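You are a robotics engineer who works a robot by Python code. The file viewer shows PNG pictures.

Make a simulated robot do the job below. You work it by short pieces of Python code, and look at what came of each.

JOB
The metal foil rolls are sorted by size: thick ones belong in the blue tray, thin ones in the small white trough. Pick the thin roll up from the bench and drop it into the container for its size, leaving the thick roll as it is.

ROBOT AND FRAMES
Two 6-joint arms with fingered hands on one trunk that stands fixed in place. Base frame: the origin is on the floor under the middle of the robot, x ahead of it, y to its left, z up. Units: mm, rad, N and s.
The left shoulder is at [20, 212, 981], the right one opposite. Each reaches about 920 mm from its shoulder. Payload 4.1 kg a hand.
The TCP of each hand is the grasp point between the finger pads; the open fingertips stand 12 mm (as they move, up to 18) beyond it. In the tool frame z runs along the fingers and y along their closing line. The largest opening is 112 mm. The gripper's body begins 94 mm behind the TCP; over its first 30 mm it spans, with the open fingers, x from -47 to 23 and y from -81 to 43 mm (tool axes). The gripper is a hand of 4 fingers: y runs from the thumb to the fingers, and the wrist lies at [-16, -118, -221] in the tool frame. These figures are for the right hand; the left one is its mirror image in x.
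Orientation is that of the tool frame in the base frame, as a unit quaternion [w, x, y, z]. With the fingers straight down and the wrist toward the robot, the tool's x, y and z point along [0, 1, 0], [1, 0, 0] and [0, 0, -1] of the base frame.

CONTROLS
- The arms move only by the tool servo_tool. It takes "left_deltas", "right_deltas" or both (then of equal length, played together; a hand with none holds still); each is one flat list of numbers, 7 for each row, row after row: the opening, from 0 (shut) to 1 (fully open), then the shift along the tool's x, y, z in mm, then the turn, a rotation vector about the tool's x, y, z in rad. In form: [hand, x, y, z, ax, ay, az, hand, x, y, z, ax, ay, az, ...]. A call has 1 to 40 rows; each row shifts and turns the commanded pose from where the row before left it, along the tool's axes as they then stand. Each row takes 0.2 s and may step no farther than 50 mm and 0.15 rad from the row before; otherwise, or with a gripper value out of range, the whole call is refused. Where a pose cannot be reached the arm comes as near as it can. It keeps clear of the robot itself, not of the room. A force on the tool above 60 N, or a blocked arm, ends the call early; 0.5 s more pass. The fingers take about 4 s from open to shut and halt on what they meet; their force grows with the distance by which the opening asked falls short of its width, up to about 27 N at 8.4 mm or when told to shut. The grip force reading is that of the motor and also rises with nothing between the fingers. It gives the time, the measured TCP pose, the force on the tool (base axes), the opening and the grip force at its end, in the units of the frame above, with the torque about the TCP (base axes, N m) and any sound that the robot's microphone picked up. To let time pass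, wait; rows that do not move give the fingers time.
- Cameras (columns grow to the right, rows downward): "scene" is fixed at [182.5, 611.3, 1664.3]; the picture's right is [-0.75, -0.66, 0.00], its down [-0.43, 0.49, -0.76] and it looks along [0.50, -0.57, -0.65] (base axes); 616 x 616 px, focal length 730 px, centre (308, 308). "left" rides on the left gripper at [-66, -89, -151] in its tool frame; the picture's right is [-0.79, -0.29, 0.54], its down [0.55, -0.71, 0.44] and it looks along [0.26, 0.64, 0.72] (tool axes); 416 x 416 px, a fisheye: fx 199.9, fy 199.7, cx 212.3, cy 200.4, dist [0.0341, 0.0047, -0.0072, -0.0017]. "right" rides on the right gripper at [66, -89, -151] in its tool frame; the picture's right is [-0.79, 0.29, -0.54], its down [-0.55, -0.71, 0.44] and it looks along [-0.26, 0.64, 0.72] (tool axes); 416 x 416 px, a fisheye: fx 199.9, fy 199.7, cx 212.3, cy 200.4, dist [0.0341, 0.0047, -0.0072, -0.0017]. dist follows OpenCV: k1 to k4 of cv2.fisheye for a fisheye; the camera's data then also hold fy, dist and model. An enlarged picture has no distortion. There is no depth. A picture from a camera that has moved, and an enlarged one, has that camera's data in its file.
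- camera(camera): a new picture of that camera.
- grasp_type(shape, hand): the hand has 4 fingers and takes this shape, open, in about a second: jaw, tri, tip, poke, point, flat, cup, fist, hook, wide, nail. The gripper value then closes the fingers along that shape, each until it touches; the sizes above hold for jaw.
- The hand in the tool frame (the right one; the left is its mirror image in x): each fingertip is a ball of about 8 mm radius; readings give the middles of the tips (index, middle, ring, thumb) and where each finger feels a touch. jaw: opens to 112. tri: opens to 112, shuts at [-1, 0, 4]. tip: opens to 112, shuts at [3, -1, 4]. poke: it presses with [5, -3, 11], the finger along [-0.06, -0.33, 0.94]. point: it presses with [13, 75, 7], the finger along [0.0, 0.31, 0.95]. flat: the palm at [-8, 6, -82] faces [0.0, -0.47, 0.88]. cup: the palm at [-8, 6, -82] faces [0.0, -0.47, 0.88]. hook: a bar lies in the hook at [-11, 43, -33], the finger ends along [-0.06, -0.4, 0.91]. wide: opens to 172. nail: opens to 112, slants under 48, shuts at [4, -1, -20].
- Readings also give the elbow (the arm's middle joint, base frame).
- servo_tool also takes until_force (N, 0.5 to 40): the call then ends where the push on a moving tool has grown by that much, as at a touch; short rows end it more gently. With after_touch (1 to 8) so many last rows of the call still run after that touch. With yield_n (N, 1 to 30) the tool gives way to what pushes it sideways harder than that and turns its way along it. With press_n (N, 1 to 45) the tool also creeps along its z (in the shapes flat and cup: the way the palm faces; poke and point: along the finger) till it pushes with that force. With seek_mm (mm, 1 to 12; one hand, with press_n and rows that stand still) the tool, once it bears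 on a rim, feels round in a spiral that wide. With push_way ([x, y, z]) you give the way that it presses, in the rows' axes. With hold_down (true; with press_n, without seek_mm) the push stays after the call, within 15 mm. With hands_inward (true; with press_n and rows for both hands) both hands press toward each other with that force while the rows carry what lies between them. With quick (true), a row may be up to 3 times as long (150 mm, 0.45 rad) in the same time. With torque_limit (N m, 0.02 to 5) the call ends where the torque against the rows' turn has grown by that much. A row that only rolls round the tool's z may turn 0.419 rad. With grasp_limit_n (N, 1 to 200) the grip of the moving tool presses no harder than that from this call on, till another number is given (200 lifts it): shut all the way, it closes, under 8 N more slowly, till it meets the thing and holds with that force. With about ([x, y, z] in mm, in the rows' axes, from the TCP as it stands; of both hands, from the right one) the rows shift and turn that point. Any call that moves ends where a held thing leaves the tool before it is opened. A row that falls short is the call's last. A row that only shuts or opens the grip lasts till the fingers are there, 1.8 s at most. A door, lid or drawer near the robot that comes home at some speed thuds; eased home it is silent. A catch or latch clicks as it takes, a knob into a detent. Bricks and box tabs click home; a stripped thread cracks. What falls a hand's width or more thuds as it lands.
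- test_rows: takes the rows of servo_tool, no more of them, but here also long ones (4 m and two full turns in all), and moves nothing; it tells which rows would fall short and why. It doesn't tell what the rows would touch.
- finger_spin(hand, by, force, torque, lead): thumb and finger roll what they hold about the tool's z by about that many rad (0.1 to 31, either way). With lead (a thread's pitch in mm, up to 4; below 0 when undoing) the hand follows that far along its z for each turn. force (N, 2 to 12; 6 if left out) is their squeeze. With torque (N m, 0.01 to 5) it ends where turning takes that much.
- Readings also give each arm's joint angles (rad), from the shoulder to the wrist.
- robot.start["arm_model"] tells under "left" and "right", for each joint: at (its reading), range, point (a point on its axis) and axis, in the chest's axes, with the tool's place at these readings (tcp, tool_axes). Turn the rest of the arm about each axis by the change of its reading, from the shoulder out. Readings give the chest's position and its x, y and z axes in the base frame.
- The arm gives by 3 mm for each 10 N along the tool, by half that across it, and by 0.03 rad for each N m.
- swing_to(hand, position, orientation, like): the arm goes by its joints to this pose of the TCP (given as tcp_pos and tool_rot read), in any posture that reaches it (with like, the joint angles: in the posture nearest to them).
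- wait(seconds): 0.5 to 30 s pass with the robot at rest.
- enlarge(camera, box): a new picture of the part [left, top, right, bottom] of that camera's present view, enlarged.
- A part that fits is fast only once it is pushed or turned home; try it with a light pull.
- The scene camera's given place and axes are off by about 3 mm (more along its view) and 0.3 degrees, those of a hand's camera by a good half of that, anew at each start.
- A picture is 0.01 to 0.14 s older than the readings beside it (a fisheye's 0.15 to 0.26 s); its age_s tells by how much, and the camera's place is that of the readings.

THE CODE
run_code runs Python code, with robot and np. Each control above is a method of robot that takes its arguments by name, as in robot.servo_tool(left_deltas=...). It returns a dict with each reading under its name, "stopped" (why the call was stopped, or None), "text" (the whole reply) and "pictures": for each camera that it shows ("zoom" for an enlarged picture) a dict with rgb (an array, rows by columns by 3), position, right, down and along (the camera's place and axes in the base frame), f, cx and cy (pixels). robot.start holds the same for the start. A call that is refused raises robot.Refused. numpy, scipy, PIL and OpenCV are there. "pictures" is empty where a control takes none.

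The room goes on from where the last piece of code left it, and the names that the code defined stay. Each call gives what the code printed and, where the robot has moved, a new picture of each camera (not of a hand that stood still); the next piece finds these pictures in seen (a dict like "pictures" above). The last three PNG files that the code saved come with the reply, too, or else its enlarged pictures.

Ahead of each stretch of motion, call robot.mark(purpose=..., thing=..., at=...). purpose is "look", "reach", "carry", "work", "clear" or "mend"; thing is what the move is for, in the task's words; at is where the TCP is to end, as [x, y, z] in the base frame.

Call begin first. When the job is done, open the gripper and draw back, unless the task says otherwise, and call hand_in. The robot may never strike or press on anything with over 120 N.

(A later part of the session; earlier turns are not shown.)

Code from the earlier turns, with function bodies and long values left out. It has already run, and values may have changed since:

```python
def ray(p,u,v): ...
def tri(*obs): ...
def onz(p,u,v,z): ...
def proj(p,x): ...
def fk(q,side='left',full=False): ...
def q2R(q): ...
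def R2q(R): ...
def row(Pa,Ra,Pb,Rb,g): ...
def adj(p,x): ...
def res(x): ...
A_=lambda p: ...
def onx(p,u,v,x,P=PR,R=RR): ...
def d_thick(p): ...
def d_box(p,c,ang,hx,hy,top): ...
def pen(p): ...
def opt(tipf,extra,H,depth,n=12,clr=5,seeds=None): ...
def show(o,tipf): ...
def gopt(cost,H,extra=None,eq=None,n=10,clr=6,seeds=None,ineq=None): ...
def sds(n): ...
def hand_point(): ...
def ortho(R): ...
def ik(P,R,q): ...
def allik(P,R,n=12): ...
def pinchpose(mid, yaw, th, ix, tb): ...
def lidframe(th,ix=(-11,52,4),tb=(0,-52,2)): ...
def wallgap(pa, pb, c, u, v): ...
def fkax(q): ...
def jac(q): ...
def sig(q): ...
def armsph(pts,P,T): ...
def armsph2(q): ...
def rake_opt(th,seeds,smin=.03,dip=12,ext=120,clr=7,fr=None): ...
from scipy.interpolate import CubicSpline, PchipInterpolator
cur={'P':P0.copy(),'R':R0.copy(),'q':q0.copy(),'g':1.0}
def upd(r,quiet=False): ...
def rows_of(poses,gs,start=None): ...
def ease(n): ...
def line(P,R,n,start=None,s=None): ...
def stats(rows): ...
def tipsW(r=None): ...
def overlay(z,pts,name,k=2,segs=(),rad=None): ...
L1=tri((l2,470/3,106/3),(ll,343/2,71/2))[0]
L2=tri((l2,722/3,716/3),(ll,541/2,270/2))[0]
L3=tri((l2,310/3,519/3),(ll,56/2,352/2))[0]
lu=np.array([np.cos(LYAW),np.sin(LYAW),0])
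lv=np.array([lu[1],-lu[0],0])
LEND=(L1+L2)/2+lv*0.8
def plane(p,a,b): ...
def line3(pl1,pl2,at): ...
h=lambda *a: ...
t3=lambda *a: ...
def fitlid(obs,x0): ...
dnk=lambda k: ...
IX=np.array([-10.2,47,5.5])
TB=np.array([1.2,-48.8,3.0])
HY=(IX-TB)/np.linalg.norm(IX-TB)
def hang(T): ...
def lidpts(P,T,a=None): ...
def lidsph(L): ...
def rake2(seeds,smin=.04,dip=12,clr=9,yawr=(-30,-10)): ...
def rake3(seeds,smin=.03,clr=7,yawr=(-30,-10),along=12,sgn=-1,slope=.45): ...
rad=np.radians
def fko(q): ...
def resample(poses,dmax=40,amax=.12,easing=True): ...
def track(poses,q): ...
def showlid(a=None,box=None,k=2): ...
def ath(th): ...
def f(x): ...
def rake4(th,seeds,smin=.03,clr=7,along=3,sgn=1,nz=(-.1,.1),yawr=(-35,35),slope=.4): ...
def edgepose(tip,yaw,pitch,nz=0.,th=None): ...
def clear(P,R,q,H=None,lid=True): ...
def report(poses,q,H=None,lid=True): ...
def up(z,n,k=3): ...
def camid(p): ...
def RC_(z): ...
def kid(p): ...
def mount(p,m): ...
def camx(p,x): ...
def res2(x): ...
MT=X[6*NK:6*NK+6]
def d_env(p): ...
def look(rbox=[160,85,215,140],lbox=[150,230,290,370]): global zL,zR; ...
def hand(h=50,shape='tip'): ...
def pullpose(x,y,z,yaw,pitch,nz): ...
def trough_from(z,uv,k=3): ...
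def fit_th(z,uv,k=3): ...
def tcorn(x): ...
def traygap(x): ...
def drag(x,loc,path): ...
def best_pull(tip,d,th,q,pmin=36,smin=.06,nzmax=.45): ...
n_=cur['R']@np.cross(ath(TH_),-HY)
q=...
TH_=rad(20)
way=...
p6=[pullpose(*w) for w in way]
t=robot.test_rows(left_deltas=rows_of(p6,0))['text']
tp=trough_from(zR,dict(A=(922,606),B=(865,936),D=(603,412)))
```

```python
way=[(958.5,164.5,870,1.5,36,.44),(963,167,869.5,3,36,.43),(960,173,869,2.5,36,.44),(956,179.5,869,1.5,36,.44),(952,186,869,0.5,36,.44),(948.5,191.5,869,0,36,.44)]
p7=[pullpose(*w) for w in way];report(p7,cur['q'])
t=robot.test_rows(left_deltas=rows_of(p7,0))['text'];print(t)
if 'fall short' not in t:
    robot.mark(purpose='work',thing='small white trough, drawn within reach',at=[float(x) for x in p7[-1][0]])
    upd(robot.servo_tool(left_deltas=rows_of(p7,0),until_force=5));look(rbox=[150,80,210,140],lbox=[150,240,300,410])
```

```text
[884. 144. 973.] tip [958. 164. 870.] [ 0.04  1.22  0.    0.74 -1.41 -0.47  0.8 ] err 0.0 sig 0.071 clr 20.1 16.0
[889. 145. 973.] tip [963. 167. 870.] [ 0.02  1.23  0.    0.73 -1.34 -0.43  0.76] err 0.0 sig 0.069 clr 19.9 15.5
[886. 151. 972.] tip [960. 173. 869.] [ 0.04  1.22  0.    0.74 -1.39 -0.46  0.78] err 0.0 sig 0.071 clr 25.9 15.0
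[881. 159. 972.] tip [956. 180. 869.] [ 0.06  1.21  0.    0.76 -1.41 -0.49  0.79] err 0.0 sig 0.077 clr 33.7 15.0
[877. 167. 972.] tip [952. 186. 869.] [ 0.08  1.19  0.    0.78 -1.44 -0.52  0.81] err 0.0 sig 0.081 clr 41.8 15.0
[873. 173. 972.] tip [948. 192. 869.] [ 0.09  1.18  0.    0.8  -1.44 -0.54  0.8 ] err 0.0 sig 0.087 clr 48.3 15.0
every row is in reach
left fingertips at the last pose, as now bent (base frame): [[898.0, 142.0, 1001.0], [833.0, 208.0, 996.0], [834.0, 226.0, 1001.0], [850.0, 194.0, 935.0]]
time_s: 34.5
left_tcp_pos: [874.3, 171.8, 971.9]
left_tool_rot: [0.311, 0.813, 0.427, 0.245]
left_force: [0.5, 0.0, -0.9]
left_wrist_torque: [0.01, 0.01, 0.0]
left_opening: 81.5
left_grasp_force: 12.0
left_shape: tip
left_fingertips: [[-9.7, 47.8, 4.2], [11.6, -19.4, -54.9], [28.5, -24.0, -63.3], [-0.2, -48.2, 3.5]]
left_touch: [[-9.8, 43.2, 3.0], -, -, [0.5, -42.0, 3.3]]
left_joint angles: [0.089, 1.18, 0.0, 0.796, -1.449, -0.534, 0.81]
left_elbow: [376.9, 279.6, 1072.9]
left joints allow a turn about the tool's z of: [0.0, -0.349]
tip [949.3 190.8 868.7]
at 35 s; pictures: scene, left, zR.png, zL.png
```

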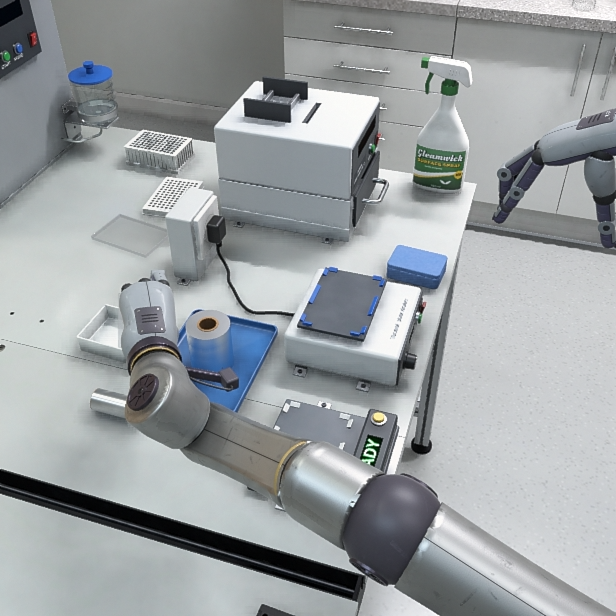

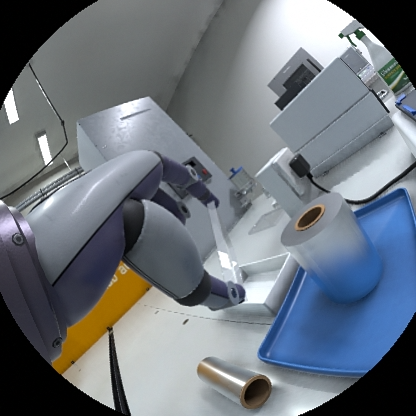

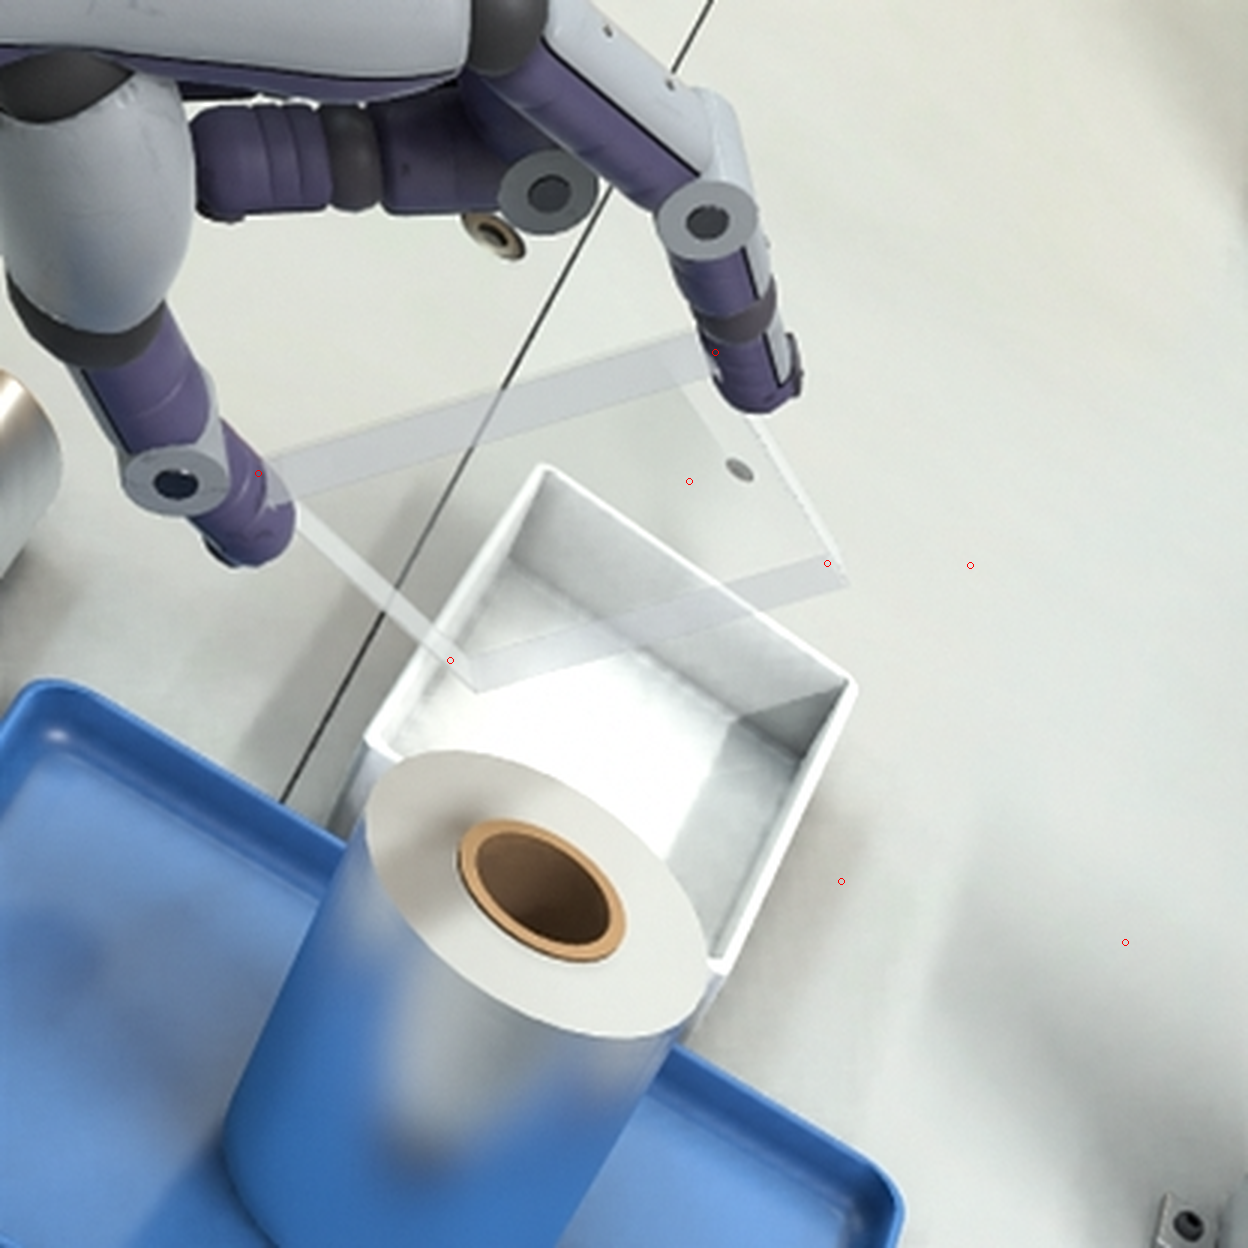

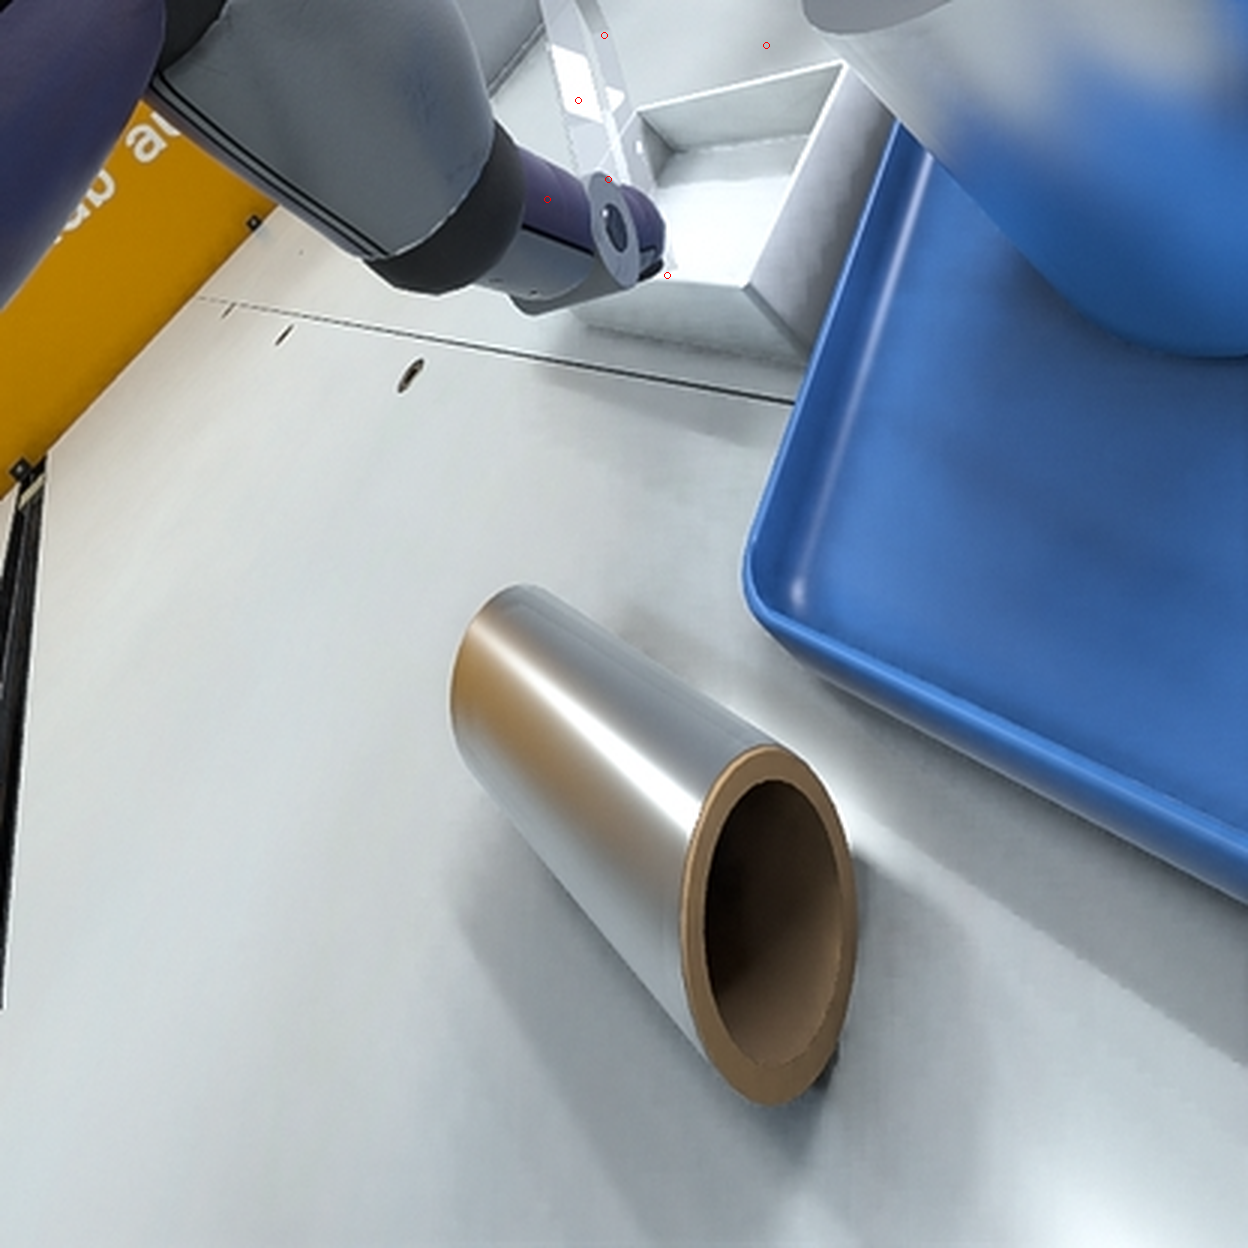

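```python
zLroll=zL
tp=trough_from(zR,dict(A=(852,685),B=(719,968),C=(371,738),D=(545,468)));print(tcorn(tp),traygap(tp))
TH_=rad(22)
LYAW=rad(116.2)
home=LEND+lu*8.5+lv*2;home[2]=848+9
Ph,Rh=pinchpose(home,LYAW,rad(40),IX,TB);print(Ph)
qn,_=ik(cur['P'],cur['R'],cur['q'])
P1,R1=cur['P']+[1,-2,22],cur['R'];q1,_=ik(P1,R1,qn)
P2,R2=cur['P']+[-14,6,55],cur['R'];q2,_=ik(P2,R2,q1)
qh,e=ik(Ph+[0,0,50],Rh,[-0.099,0.757,0.0,1.871,-1.658,1.367,1.497]);print(q2.round(2),qh.round(2))
qs=[qn,q1,q2]
for t,dz in((.3,25),(.68,45)):
    qm=q2*(1-t)+qh*t;Pm,Rm=fko(qm);print(Pm.round(),qm.round(2),sig(qm).round(2));qm[1]-=dz/700;qs.append(qm)
qs.append(qh)
sp=PchipInterpolator([0,.05,.14,.4,.72,1],qs)
p8=resample([fko(sp(t)) for t in np.linspace(0,1,120)],34,.11)
report(p8,qn)
print(robot.test_rows(left_deltas=rows_of(p8,0))['text'])
```

```text
{'A': [1038.4, 141.3], 'B': [923.7, 98.8], 'C': [895.5, 174.9], 'D': [1010.1, 217.0]} centre [966.9 158. ] yaw 20.3 res 1.4 | moved 85.7 turned -33.8
{'A': array([1041.05258367,  140.64052596]), 'B': array([921.94154929,  96.57737256]), 'C': array([892.79741633, 175.35947404]), 'D': array([1011.90845071,  219.42262744])} 9.005922538909271
[562.4897394  377.01039721 863.2399458 ]
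[ 0.08  1.06  0.    0.87 -1.51 -0.52  0.89] [-0.11  0.75  0.    1.86 -1.65  1.38  1.49]
[822. 224. 918.] [ 0.02  0.97  0.    1.17 -1.55  0.05  1.07] -0.01
[691. 310. 862.] [-0.05  0.85  0.    1.54 -1.6   0.77  1.29] -0.22
[875. 171. 983.] tip [952. 194. 882.] [ 0.09  1.18  0.    0.76 -1.51 -0.53  0.88] err 0.0 sig 0.075 clr 49.7 27.5
[ 873.  173. 1005.] tip [950. 195. 904.] [ 0.08  1.15  0.    0.76 -1.55 -0.52  0.92] err 0.0 sig 0.074 clr 58.2 50.2
[ 856.  177. 1025.] tip [931. 200. 922.] [ 0.07  1.04  0.    0.91 -1.51 -0.51  0.89] err 0.0 sig 0.096 clr 70.3 68.5
[ 851.  183. 1010.] tip [915. 212. 902.] [ 0.06  1.01  0.    0.98 -1.52 -0.41  0.92] err 0.0 sig 0.088 clr 67.8 47.6
[848. 193. 994.] tip [901. 228. 882.] [ 0.05  0.99  0.    1.03 -1.53 -0.3   0.95] err 0.0 sig 0.07 clr 71.0 27.6
[843. 205. 978.] tip [886. 246. 863.] [ 0.04  0.97  0.    1.07 -1.53 -0.2   0.99] err 0.0 sig 0.048 clr 76.9 9.4
[837. 217. 963.] tip [868. 264. 847.] [ 0.03  0.96  0.    1.11 -1.54 -0.09  1.02] err 0.0 sig 0.023 clr 73.5 -6.9
[827. 230. 949.] tip [847. 283. 833.] [ 0.02  0.94  0.    1.15 -1.55  0.02  1.06] err 0.0 sig -0.004 clr 76.1 -21.1
[813. 243. 937.] tip [821. 301. 822.] [ 0.01  0.92  0.    1.21 -1.56  0.13  1.09] err 0.0 sig -0.033 clr 83.7 -32.4
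[797. 257. 928.] tip [793. 319. 815.] [ 0.    0.89  0.    1.27 -1.57  0.24  1.13] err 0.0 sig -0.064 clr 95.5 -39.4
[778. 272. 921.] tip [764. 338. 811.] [-0.01  0.86  0.    1.33 -1.57  0.35  1.16] err 0.0 sig -0.096 clr 109.1 -42.9
[758. 288. 916.] tip [732. 357. 810.] [-0.02  0.84  0.    1.38 -1.58  0.46  1.2 ] err 0.0 sig -0.128 clr 124.8 -44.1
[736. 302. 911.] tip [700. 375. 810.] [-0.03  0.81  0.    1.44 -1.59  0.58  1.23] err 0.0 sig -0.161 clr 141.9 -43.6
[712. 316. 906.] tip [666. 391. 812.] [-0.04  0.8   0.    1.5  -1.6   0.69  1.27] err 0.0 sig -0.194 clr 156.6 -42.2
[687. 328. 901.] tip [632. 405. 813.] [-0.06  0.78  0.    1.56 -1.61  0.8   1.3 ] err 0.0 sig -0.226 clr 169.4 -40.5
[662. 340. 898.] tip [598. 419. 818.] [-0.07  0.77  0.    1.62 -1.61  0.92  1.34] err 0.0 sig -0.257 clr 184.1 -35.9
[637. 351. 898.] tip [565. 431. 827.] [-0.08  0.77  0.    1.68 -1.62  1.03  1.38] err 0.0 sig -0.289 clr 194.1 -27.4
[611. 361. 900.] tip [533. 442. 838.] [-0.09  0.76  0.    1.74 -1.63  1.15  1.41] err 0.0 sig -0.32 clr 204.3 -15.6
[587. 370. 906.] tip [503. 452. 853.] [-0.1   0.75  0.    1.8  -1.64  1.26  1.45] err 0.0 sig -0.349 clr 215.8 -1.0
[570. 375. 911.] tip [483. 458. 865.] [-0.11  0.75  0.    1.84 -1.64  1.34  1.47] err 0.0 sig -0.37 clr 224.7 10.6
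[562. 377. 913.] tip [474. 460. 870.] [-0.11  0.75  0.    1.86 -1.65  1.38  1.49] err 0.0 sig -0.379 clr 229.1 16.4
every row is in reach
left fingertips at the last pose, as now bent (base frame): [[607.0, 401.0, 907.0], [559.0, 337.0, 955.0], [551.0, 338.0, 972.0], [520.0, 358.0, 906.0]]
at 35 s; pictures: scene
```

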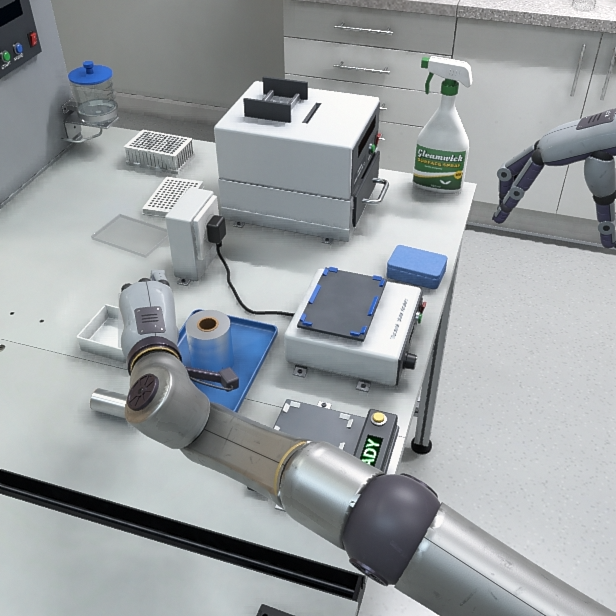

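```python
from scipy.optimize import brentq
def lowest(q): P,R=fko(q);return lidpts(P,R,ath(TH_))[:,2].min()
qh,e=ik(Ph+[0,0,52],Rh,qh)
qs=[qn,q1,q2];ts=[0,.05,.14]
for t,z in((.15,932),(.3,932),(.5,925),(.7,912),(.87,893)):
    qm=q2*(1-t)+qh*t
    def g(d): x=qm.copy();x[1]+=d;return lowest(x)-z
    qm[1]+=brentq(g,-.6,.3);qs.append(qm);ts.append(.14+.86*t)
qs.append(qh);ts.append(1)
sp=PchipInterpolator(ts,qs)
p8=resample([fko(sp(t)) for t in np.linspace(0,1,120)],36,.11)
report(p8,qn)
t=robot.test_rows(left_deltas=rows_of(p8,0))['text'];print(t)
cl=np.array([clear(P,R,q) for (P,R),(q,e) in zip(p8,track(p8,qn))])
if 'fall short' not in t and cl.min()>14:
    robot.mark(purpose='carry',thing='clear lid, back to its place',at=[float(x) for x in Ph])
    upd(robot.servo_tool(left_deltas=rows_of(p8,0)));print(lidpts(cur['P'],cur['R'],ath(TH_)).round())
    l4=robot.enlarge(camera='left',box=[160,175,305,320])['pictures']['zoom'];overlay(l4,list(lidpts(cur['P'],cur['R'],ath(TH_))),'l4.png')
```

```text
[875. 171. 983.] tip [952. 194. 882.] [ 0.09  1.18  0.    0.75 -1.51 -0.53  0.88] err 0.0 sig 0.075 clr 49.8 28.1
[ 871.  173. 1006.] tip [948. 195. 905.] [ 0.08  1.14  0.    0.78 -1.54 -0.52  0.92] err 0.0 sig 0.077 clr 58.7 51.3
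[ 857.  182. 1034.] tip [931. 207. 932.] [ 0.07  1.03  0.    0.91 -1.51 -0.49  0.89] err 0.0 sig 0.095 clr 79.5 77.8
[ 854.  200. 1039.] tip [920. 232. 933.] [ 0.06  0.98  0.    0.96 -1.52 -0.38  0.93] err 0.0 sig 0.081 clr 95.9 79.0
[ 851.  218. 1041.] tip [908. 258. 932.] [ 0.05  0.94  0.    1.01 -1.53 -0.27  0.97] err 0.0 sig 0.062 clr 112.0 78.0
[ 843.  237. 1043.] tip [890. 282. 933.] [ 0.04  0.89  0.    1.06 -1.54 -0.15  1.  ] err 0.0 sig 0.038 clr 129.2 78.6
[ 831.  255. 1045.] tip [868. 306. 933.] [ 0.03  0.84  0.    1.12 -1.54 -0.04  1.03] err 0.0 sig 0.012 clr 146.5 79.0
[ 818.  273. 1045.] tip [844. 329. 932.] [ 0.02  0.8   0.    1.18 -1.55  0.07  1.07] err 0.0 sig -0.017 clr 162.9 77.6
[ 802.  290. 1043.] tip [817. 351. 931.] [ 0.01  0.75  0.    1.24 -1.56  0.18  1.11] err 0.0 sig -0.048 clr 178.0 76.6
[ 784.  307. 1041.] tip [788. 371. 929.] [-0.01  0.71  0.    1.3  -1.57  0.3   1.14] err 0.0 sig -0.08 clr 190.5 75.4
[ 764.  323. 1036.] tip [757. 390. 926.] [-0.02  0.68  0.    1.35 -1.58  0.41  1.18] err 0.0 sig -0.113 clr 202.8 72.0
[ 742.  337. 1029.] tip [724. 406. 922.] [-0.03  0.66  0.    1.41 -1.58  0.52  1.21] err 0.0 sig -0.146 clr 216.1 67.8
[ 719.  351. 1023.] tip [690. 422. 920.] [-0.04  0.63  0.    1.47 -1.59  0.64  1.25] err 0.0 sig -0.179 clr 232.9 65.8
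[ 695.  363. 1015.] tip [656. 435. 916.] [-0.05  0.61  0.    1.53 -1.6   0.75  1.28] err 0.0 sig -0.211 clr 248.4 61.9
[ 672.  371. 1001.] tip [621. 445. 908.] [-0.06  0.61  0.    1.59 -1.61  0.86  1.32] err 0.0 sig -0.243 clr 244.8 53.9
[648. 377. 985.] tip [588. 452. 900.] [-0.07  0.62  0.    1.65 -1.62  0.97  1.35] err 0.0 sig -0.273 clr 237.7 46.0
[625. 381. 971.] tip [555. 458. 894.] [-0.08  0.63  0.    1.7  -1.62  1.08  1.39] err 0.0 sig -0.303 clr 232.6 40.4
[602. 384. 957.] tip [524. 462. 890.] [-0.1   0.65  0.    1.76 -1.63  1.19  1.42] err 0.0 sig -0.331 clr 228.6 36.2
[582. 382. 937.] tip [498. 462. 881.] [-0.1   0.7   0.    1.81 -1.64  1.29  1.45] err 0.0 sig -0.356 clr 225.4 27.2
[569. 379. 922.] tip [481. 461. 875.] [-0.11  0.73  0.    1.84 -1.64  1.35  1.47] err 0.0 sig -0.372 clr 227.0 20.9
[562. 377. 915.] tip [474. 460. 872.] [-0.11  0.75  0.    1.86 -1.64  1.38  1.48] err 0.0 sig -0.379 clr 229.2 18.4
every row is in reach
left fingertips at the last pose, as now bent (base frame): [[607.0, 401.0, 909.0], [559.0, 337.0, 956.0], [551.0, 338.0, 974.0], [520.0, 358.0, 908.0]]
time_s: 39.1
left_tcp_pos: [561.4, 381.2, 915.8]
left_tool_rot: [-0.338, 0.438, 0.793, 0.254]
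left_force: [-0.1, 0.5, 0.5]
left_wrist_torque: [0.03, 0.0, -0.01]
left_opening: 81.5
left_grasp_force: 12.1
left_shape: tip
left_fingertips: [[-9.7, 47.8, 4.2], [11.6, -19.4, -54.9], [28.5, -24.0, -63.3], [-0.2, -48.2, 3.5]]
left_touch: [[-9.4, 42.5, 3.3], -, -, [-0.3, -42.0, 2.6]]
left_joint angles: [-0.108, 0.74, 0.0, 1.864, -1.651, 1.375, 1.48]
left_elbow: [296.1, 271.3, 1226.3]
left joints allow a turn about the tool's z of: [2.094, -1.047]
[[473. 464. 873.]
 [526. 355. 912.]
 [603. 393. 912.]
 [550. 502. 873.]]
at 39 s; pictures: scene, left, l4.png
```

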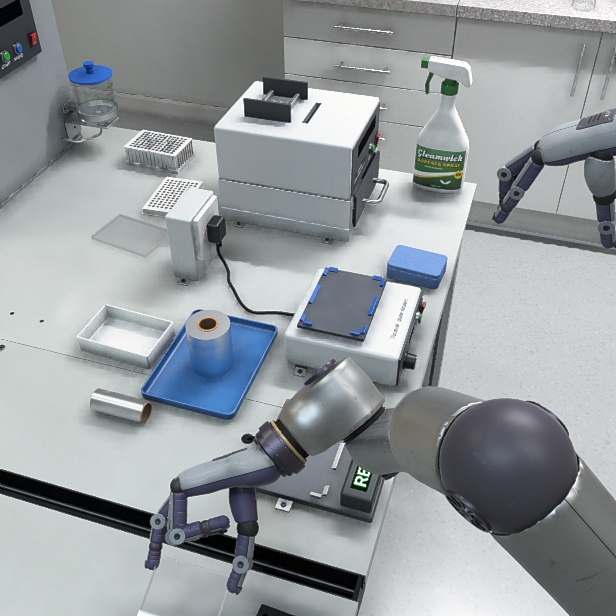

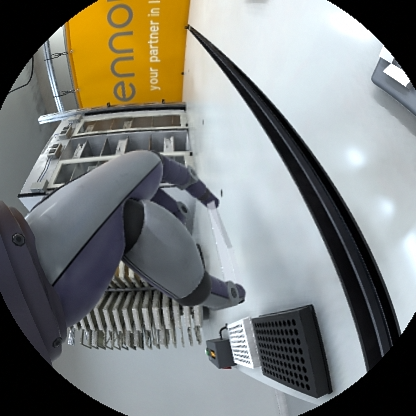

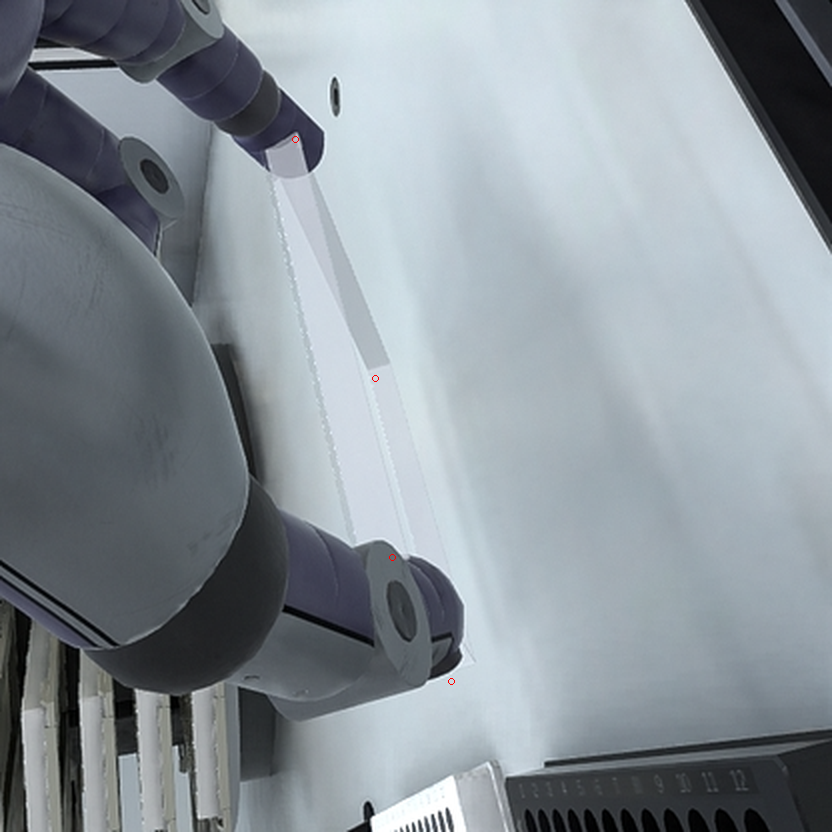

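```python
poses=[(Ph+lu*s+[0,0,z],Rh) for s,z in((5,43),(5.5,33),(2.8,23),(1,13),(0,5),(0,.8))]
upd(robot.servo_tool(left_deltas=rows_of(poses,0)));print(tipsW())
robot.mark(purpose='clear',thing='clear lid',at=[float(x) for x in Ph+[0,0,35]])
upd(robot.servo_tool(left_deltas=[0.85,0,0,0,0,0,0]),True);print(cur['r']['left_opening'],cur['r'].get('left_touch'))
upd(robot.servo_tool(left_deltas=rows_of([(cur['P']+[0,0,z],cur['R']) for z in(12,35)],0.85)))
l4=robot.enlarge(camera='left',box=[190,185,325,320])['pictures']['zoom'];overlay(l4,[L1,L2,L3],'l4.png')
sR=A_(robot.enlarge(camera='scene',box=[65,290,215,440])['pictures']['zoom']);up(sR,'sR.png',2)
```

```text
time_s: 40.7
left_tcp_pos: [564.9, 374.3, 864.4]
left_tool_rot: [-0.343, 0.437, 0.791, 0.256]
left_force: [0.5, 0.1, 3.1]
left_wrist_torque: [-0.04, 0.14, 0.05]
left_opening: 81.5
left_grasp_force: 11.6
left_shape: tip
left_fingertips: [[-9.7, 47.8, 4.2], [11.6, -19.4, -54.9], [28.5, -24.0, -63.3], [2.9, -48.4, 4.0]]
left_touch: [[-10.1, 42.9, 2.6], -, -, [1.1, -45.4, 4.9]]
left_joint angles: [-0.079, 0.84, 0.0, 1.868, -1.693, 1.379, 1.576]
left_elbow: [317.0, 267.8, 1195.2]
left joints allow a turn about the tool's z of: [2.094, -1.047]
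[[608.71934609 395.53132437 859.33386009]
 [561.14902449 332.13887461 906.03291593]
 [553.37245706 332.69510399 923.82464457]
 [520.54723669 355.04917181 858.99555727]]
96.7 [None, None, None, [-1.7, -65.4, 9.9]]
time_s: 43.1
left_tcp_pos: [564.6, 375.3, 898.3]
left_tool_rot: [-0.342, 0.439, 0.791, 0.255]
left_force: [-0.2, 0.2, -0.2]
left_wrist_torque: [0.0, 0.0, -0.01]
left_opening: 93.8
left_grasp_force: 0.1
left_shape: tip
left_fingertips: [[-11.6, 53.5, 4.0], [10.8, -14.6, -34.5], [27.2, -21.8, -45.5], [-1.6, -57.4, 3.3]]
left_joint angles: [-0.105, 0.78, 0.0, 1.861, -1.66, 1.381, 1.51]
left_elbow: [304.7, 263.0, 1215.5]
left joints allow a turn about the tool's z of: [2.094, -1.047]
at 43 s; pictures: scene, left, l4.png, sR.png
```

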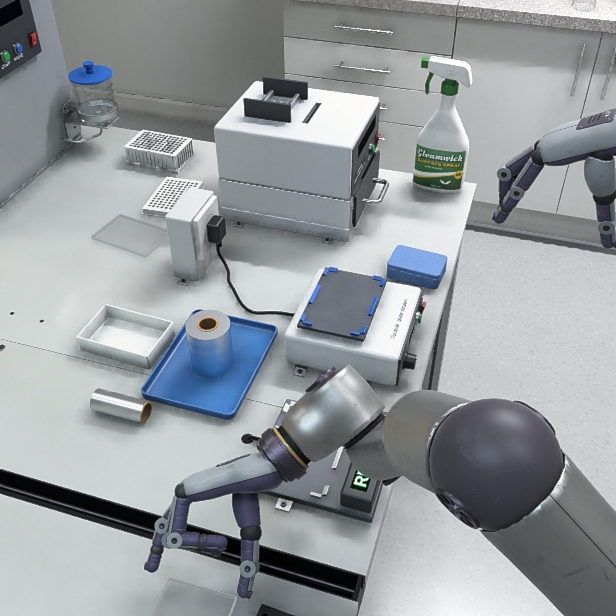

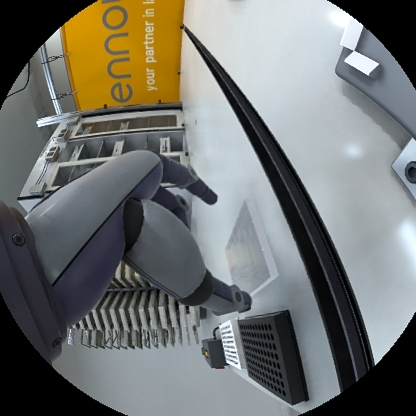

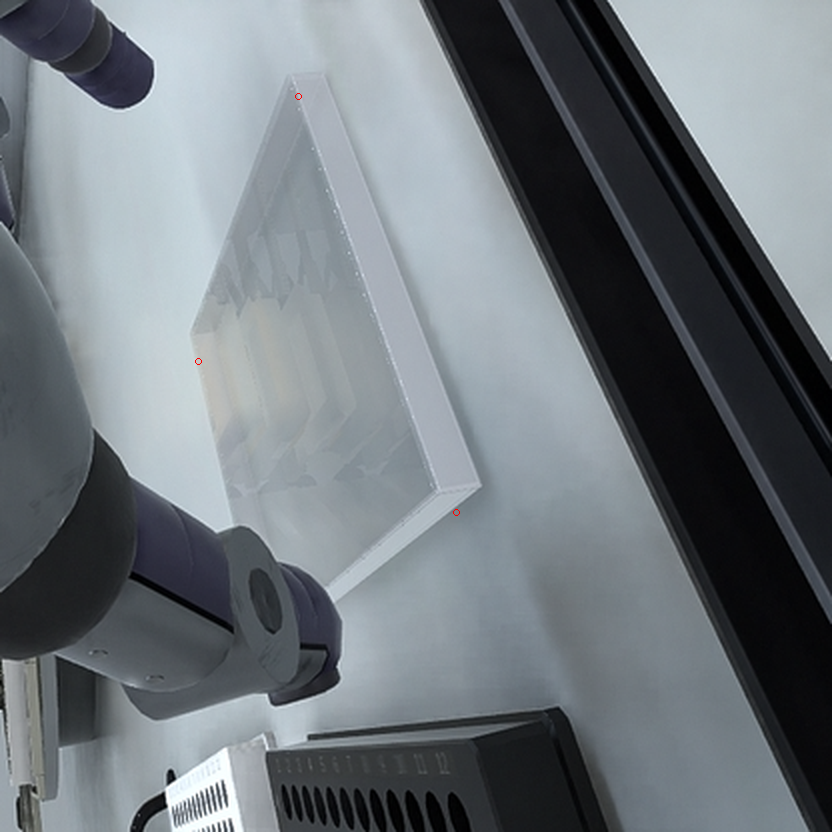

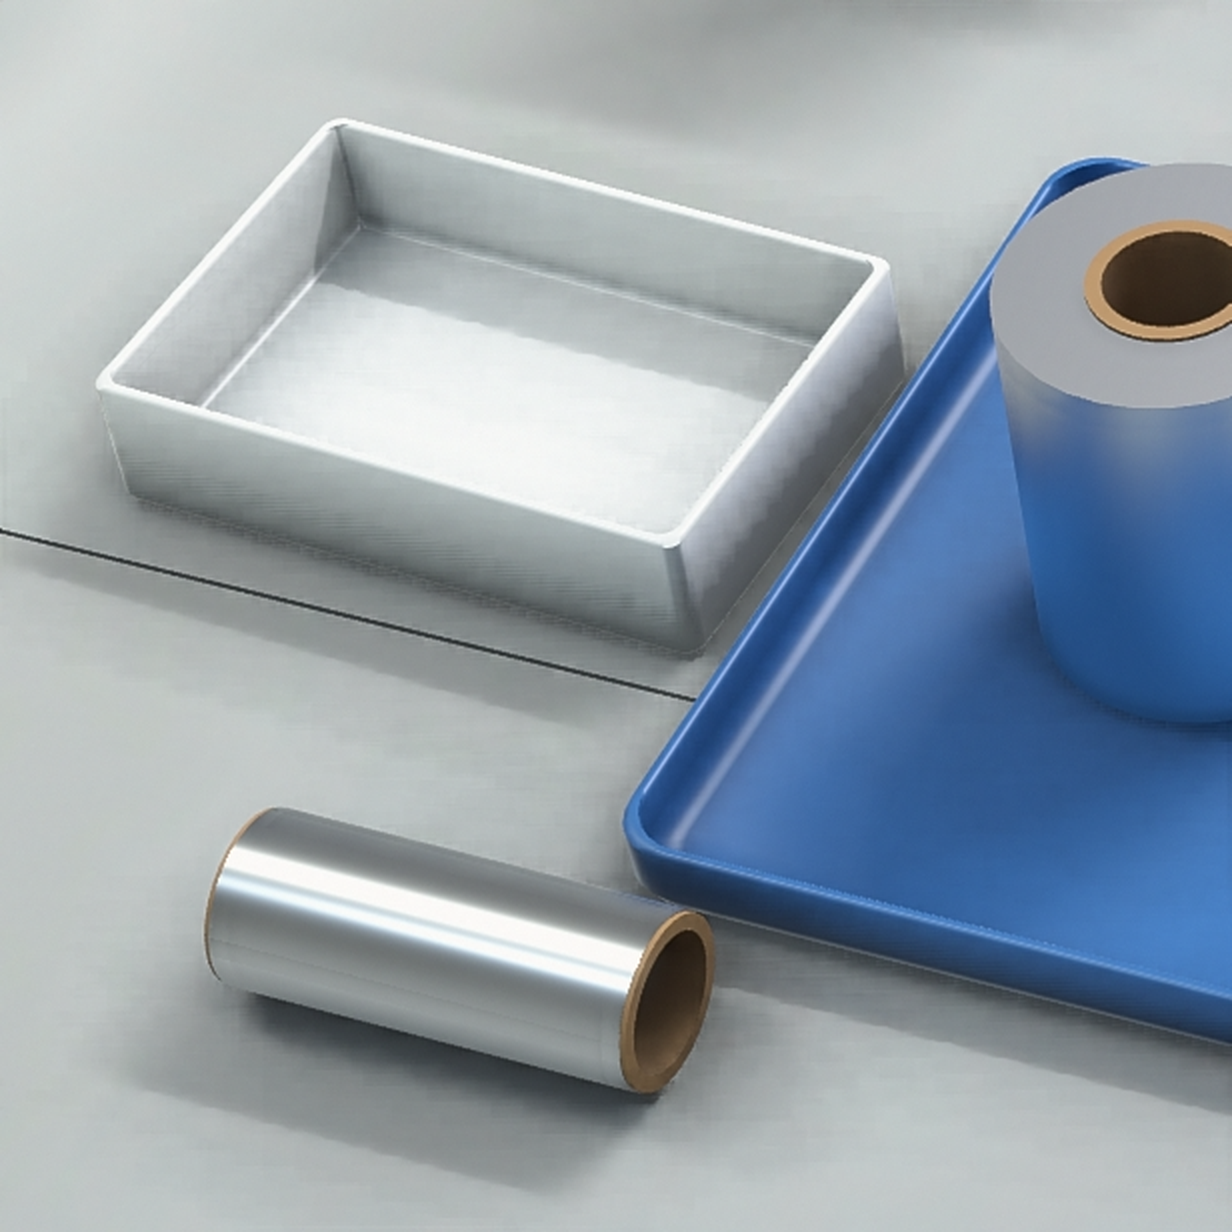

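```python
tps=trough_from(sR,dict(A=(338,121),B=(884,262),C=(672,542),D=(102,384)),k=2)
for zb_ in(848,850):
    e0=onz(sR,667.5/2,1002.5/2,zb_+16.3);e1=onz(sR,250/2,895/2,zb_+16.3);ru=(e1-e0)/np.linalg.norm(e1-e0);rn=np.array([ru[1],-ru[0],0])
    te=[onz(sR,u/2,v/2,zb_+14) for u,v in((700,866),(1000,948))]
    print(e0,e1,np.linalg.norm(e1-e0).round(1),np.degrees(np.arctan2(ru[1],ru[0])).round(1),'tray edge from axis',[((t-e0)@rn).round(1) for t in te])
zm=mount(zLroll,MT)
for z_ in(zLroll,zm):
  for zb_ in(846,848,850):
    e=onz(z_,770/3,915/3,zb_+16.3);print(zb_,e,[((onz(z_,u/3,v/3,zb_+13)-e)@rn).round(1) for u,v in((900,700),(1100,800))],onz(z_,748/3,289/3,zb_+31))
TP=(tps+tp)/2
def d_trough(p,x=None):
    x=TP if x is None else x;u=np.array([np.cos(x[2]),np.sin(x[2])]);v=np.array([u[1],-u[0]])
    return np.min([d_box(p,x[:2]+u*s*62.5,x[2],1.2,42,880.5) for s in(-1,1)]+[d_box(p,x[:2]+v*s*41,x[2],63.5,1.2,880.5) for s in(-1,1)],0)
uT=np.array([np.cos(TP[2]),np.sin(TP[2]),0]);vT=np.array([uT[1],-uT[0],0]);cT=np.r_[TP[:2],0]
Htri=np.vstack([hand(22,'tri'),hand(30,'tri')])
def drop_opt(th,d=27,gap=3):
    a=np.array([np.sin(rad(th)),0,np.cos(rad(th))]);c=np.array([0,0,3.5])+a*d
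    ex=np.array([list(c+a*s)+[16.5] for s in(-27,-10,10,27)]);HH=np.vstack([Htri,ex])
    def low(P,T):
        ax=T@a;dn=np.array([0,0,-1.])+ax*ax[2];return P+T@(c+a*41)+16.3*dn/np.linalg.norm(dn)
    def ineq(P,T,x):
        sp=HH[:,:3]@T.T+P;s=armsph2(x)
        return [*(d_trough(sp)-HH[:,3]-3),(sig(x)-.03)*1000,*(d_env(s[:,:3])-s[:,3]-12),(abs((T@a)[:2]@uT[:2])/np.linalg.norm((T@a)[:2])-np.cos(rad(10)))*1000]
    o=gopt(lambda P,T,x:-(low(P,T)-cT)@uT,Htri,eq=lambda P,T:[low(P,T)[2]-852-gap],ineq=ineq,seeds=[np.array([-.04,1.51,0,.4,-.7,-.35,.06]),np.array([0,1.45,0,.5,-1.3,-.35,.3])],n=2,clr=7)
    for v,q in o[:1]:
        P,T=fk(q);print(th,'far contact along',round(-v,1),'centre',(P+T@c).round(),'across',((P+T@c-cT)@vT).round(),'axis',(T@a).round(2),q.round(2),'P',P.round(),T.T.round(2).tolist())
    return o
for th in(28,32,36,42):
    drop_opt(th);drop_opt(th,gap=20)
```

```text
{'A': [1039.5, 142.0], 'B': [924.1, 98.4], 'C': [894.7, 175.6], 'D': [1010.9, 219.2]} centre [967.3 158.8] yaw 20.6 res 0.9 | moved 85.6 turned -33.5
[820.5 240.9 864.3] [896.5 273.4 864.3] 82.7 23.2 tray edge from axis [np.float64(32.4), np.float64(31.0)]
[818.9 241.8 866.3] [894.8 274.3 866.3] 82.6 23.2 tray edge from axis [np.float64(32.3), np.float64(30.8)]
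846 [823.5 247.5 862.3] [np.float64(31.5), np.float64(31.8)] [897.3 179.9 877. ]
848 [821.7 246.9 864.3] [np.float64(31.1), np.float64(31.4)] [894.  180.2 879. ]
850 [819.8 246.2 866.3] [np.float64(30.7), np.float64(30.9)] [890.8 180.6 881. ]
846 [820.9 245.8 862.3] [np.float64(31.3), np.float64(31.6)] [893.4 178.8 877. ]
848 [819.1 245.1 864.3] [np.float64(30.8), np.float64(31.1)] [890.2 179.1 879. ]
850 [817.2 244.5 866.3] [np.float64(30.5), np.float64(30.7)] [887.  179.4 881. ]
28 far contact along 7.4 centre [947. 175. 894.] across -23.0 axis [ 0.75  0.14 -0.65] [-0.06  1.52  0.    0.29  0.02 -0.28  0.11] P [924. 173. 913.] [[0.06, 0.88, -0.47], [0.58, 0.35, 0.74], [0.81, -0.31, -0.49]]
28 far contact along 84.7 centre [899. 513. 908.] across -356.0 axis [ 0.72  0.42 -0.55] [ 0.31  1.42  0.    0.33 -0.22 -0.44  0.31] P [876. 502. 925.] [[-0.19, 0.89, -0.41], [0.36, 0.45, 0.81], [0.91, 0.0, -0.41]]
32 far contact along 6.7 centre [947. 175. 894.] across -22.0 axis [ 0.73  0.19 -0.66] [-0.06  1.53  0.    0.3  -0.07 -0.29  0.2 ] P [924. 171. 914.] [[0.08, 0.88, -0.46], [0.58, 0.34, 0.74], [0.81, -0.33, -0.48]]
32 far contact along 20.8 centre [950. 174. 903.] across -21.0 axis [ 0.8   0.45 -0.38] [-0.05  1.5   0.    0.37 -0.54 -0.32 -0.  ] P [926. 162. 915.] [[0.19, 0.97, 0.17], [0.53, -0.25, 0.81], [0.83, -0.07, -0.56]]
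36 far contact along 5.2 centre [946. 173. 894.] across -21.0 axis [ 0.72  0.23 -0.66] [-0.05  1.53  0.    0.32 -0.18 -0.32  0.32] P [924. 168. 914.] [[0.11, 0.88, -0.47], [0.58, 0.33, 0.75], [0.81, -0.35, -0.47]]
36 far contact along 17.6 centre [949. 173. 904.] across -20.0 axis [ 0.78  0.46 -0.42] [-0.04  1.5   0.    0.38 -0.55 -0.33  0.14] P [925. 161. 918.] [[0.2, 0.98, 0.05], [0.54, -0.15, 0.83], [0.82, -0.14, -0.56]]
42 far contact along 2.1 centre [944. 170. 895.] across -19.0 axis [ 0.67  0.31 -0.67] [-0.05  1.53  0.    0.32 -0.2  -0.32  0.33] P [923. 163. 914.] [[0.12, 0.87, -0.47], [0.59, 0.32, 0.74], [0.8, -0.36, -0.47]]
42 far contact along 10.9 centre [947. 173. 908.] across -21.0 axis [ 0.72  0.42 -0.55] [-0.05  1.52  0.    0.34 -0.31 -0.36  0.25] P [924. 163. 925.] [[0.15, 0.95, -0.29], [0.54, 0.16, 0.82], [0.83, -0.28, -0.49]]
at 43 s; pictures: none, as the robot has not moved
```

```python
ZB=849.
RY=rad(23.2);ru=np.array([np.cos(RY),np.sin(RY),0]);rn=np.array([ru[1],-ru[0],0]);E0=np.array([820.,243.5,ZB+16.3]);THR_=rad(32)
def rollpose(along,lat,dz): return pinchpose(E0+ru*along+rn*lat+[0,0,dz],RY,THR_,[0,24,3.5],[0,-24,3.5])
Pq,Rq=rollpose(14,-7,45);qq,e=ik(Pq,Rq,[0.05,1.0,0,1.25,-.7,-.35,-.8]);print(qq.round(2),e,sig(qq))
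Pf,_=rollpose(14,-11,1);qf,e=ik(Pf,Rq,qq);print(qf.round(2),e,sig(qf),clear(Pf,Rq,qf,hand(24,'tri'),False),armsph2(qf).round(),Pf+Rq@[-70,-98,-161])
qn,_=ik(cur['P'],cur['R'],cur['q']);qs=[qn];ts=[0]
for t,z in((.2,925),(.4,940),(.6,944),(.8,936)):
    qm=qn*(1-t)+qq*t
    def g(d): x=qm.copy();x[1]+=d;return fk(x)[0][2]-z
    qm[1]+=brentq(g,-.6,.3);qs.append(qm);ts.append(t)
qs.append(qq);ts.append(1)
sp=CubicSpline(ts,qs)
p9=resample([fko(sp(t)) for t in np.linspace(0,1,100)],42,.135)
report(p9,qn,hand(50,'tri'),False)
gs=np.interp(np.arange(len(p9)),[0,len(p9)-3],[1,52/112])
t=robot.test_rows(left_deltas=rows_of(p9+[(Pf,Rq)],np.r_[gs,gs[-1]]))['text'];print(t)
cl=np.array([clear(P,R,q,hand(50,'tri'),False) for (P,R),(q,e) in zip(p9,track(p9,qn))])
if 'fall short' not in t and cl.min()>14:
    robot.mark(purpose='reach',thing='thin roll',at=[float(x) for x in Pf])
    upd(robot.grasp_type(shape='tri',hand='left'),True)
    upd(robot.servo_tool(left_deltas=rows_of(p9,gs)));print(Pq,tipsW())
    lq=robot.enlarge(camera='left',box=[180,170,340,330])['pictures']['zoom'];overlay(lq,list(tipsW())+[E0],'lq.png',k=3)
    rq=RC_(robot.enlarge(camera='right',box=[110,75,170,135])['pictures']['zoom']);overlay(rq,list(tipsW())+[E0],'rq.png',k=3)
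    sq=A_(robot.enlarge(camera='scene',box=[70,335,190,455])['pictures']['zoom']);overlay(sq,list(tipsW())+[E0],'sq.png',k=2)
```

```text
[ 0.02  0.95  0.    1.27 -0.87 -0.19 -0.82] 3.404038565089531e-12 0.0890344531199676
[ 0.04  1.01  0.    1.27 -0.74 -0.24 -0.97] 4.030074892140165e-13 0.11549005590885869 (np.float64(37.1), np.float64(0.9)) [[ 615.  296. 1000.   50.]
 [ 353.  284. 1135.   60.]
 [ 445.  277. 1105.   42.]
 [ 481.  268. 1075.   42.]
 [ 517.  259. 1045.   42.]
 [ 553.  250. 1016.   42.]
 [ 590.  240.  986.   42.]] [627.6105247  279.63148281 894.10835224]
[567. 377. 902.] tip  [-0.1   0.76  0.    1.84 -1.64  1.34  1.45] err 0.0 sig -0.37 clr 227.9 37.9
[572. 380. 910.] tip  [-0.09  0.73  0.    1.81 -1.6   1.26  1.33] err 0.0 sig -0.35 clr 232.5 42.3
[582. 380. 920.] tip  [-0.08  0.69  0.    1.77 -1.54  1.14  1.16] err 0.0 sig -0.321 clr 241.9 47.7
[595. 378. 927.] tip  [-0.08  0.66  0.    1.73 -1.49  1.03  0.99] err 0.0 sig -0.292 clr 237.3 52.5
[609. 373. 933.] tip  [-0.07  0.64  0.    1.69 -1.43  0.92  0.84] err 0.0 sig -0.263 clr 229.1 57.0
[625. 367. 938.] tip  [-0.06  0.64  0.    1.65 -1.38  0.82  0.68] err 0.0 sig -0.234 clr 219.3 61.0
[642. 360. 941.] tip  [-0.05  0.64  0.    1.61 -1.33  0.72  0.53] err 0.0 sig -0.205 clr 207.6 64.7
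[661. 351. 943.] tip  [-0.04  0.64  0.    1.57 -1.28  0.62  0.39] err 0.0 sig -0.175 clr 192.2 67.7
[681. 341. 944.] tip  [-0.03  0.66  0.    1.54 -1.23  0.52  0.24] err 0.0 sig -0.146 clr 172.6 69.9
[701. 330. 944.] tip  [-0.03  0.68  0.    1.5  -1.18  0.42  0.09] err 0.0 sig -0.116 clr 152.1 71.2
[723. 318. 943.] tip  [-0.02  0.71  0.    1.46 -1.13  0.33 -0.05] err 0.0 sig -0.085 clr 131.9 71.3
[744. 306. 940.] tip  [-0.01  0.74  0.    1.43 -1.08  0.23 -0.2 ] err 0.0 sig -0.053 clr 112.0 70.1
[766. 293. 936.] tip  [-0.    0.78  0.    1.39 -1.03  0.13 -0.35] err 0.0 sig -0.02 clr 92.4 67.1
[787. 280. 930.] tip  [ 0.01  0.83  0.    1.35 -0.98  0.03 -0.5 ] err 0.0 sig 0.014 clr 72.8 55.1
[808. 267. 923.] tip  [ 0.01  0.88  0.    1.31 -0.93 -0.08 -0.65] err 0.0 sig 0.05 clr 53.4 40.7
[821. 258. 916.] tip  [ 0.02  0.93  0.    1.28 -0.89 -0.15 -0.77] err 0.0 sig 0.076 clr 40.1 32.6
[827. 254. 912.] tip  [ 0.02  0.95  0.    1.27 -0.87 -0.19 -0.82] err 0.0 sig 0.089 clr 34.2 28.8
every row is in reach
left fingertips at the last pose, as now bent (base frame): [[845.0, 208.0, 857.0], [797.0, 263.0, 896.0], [794.0, 269.0, 916.0], [805.0, 312.0, 867.0]]
time_s: 48.0
left_tcp_pos: [826.4, 253.3, 912.9]
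left_tool_rot: [-0.096, 0.858, 0.18, 0.472]
left_force: [-0.2, 0.0, -0.7]
left_wrist_torque: [0.04, 0.02, 0.0]
left_opening: 51.4
left_grasp_force: 0.1
left_shape: tri
left_fingertips: [[-8.7, 32.7, 3.9], [11.7, 33.3, 5.0], [27.1, -21.0, -44.8], [0.3, -35.5, 2.9]]
left_joint angles: [0.021, 0.942, 0.0, 1.274, -0.866, -0.185, -0.812]
left_elbow: [342.3, 284.2, 1156.3]
left joints allow a turn about the tool's z of: [0.0, -2.618]
[827.38215297 254.27984821 912.15471742] [[838.21643993 222.72681807 903.63488832]
 [849.30281921 226.99455587 920.26644293]
 [796.57398787 263.48037907 959.68908935]
 [814.61994755 286.88232477 911.41412403]]
at 48 s; pictures: scene, left, lq.png, rq.png, sq.png
```

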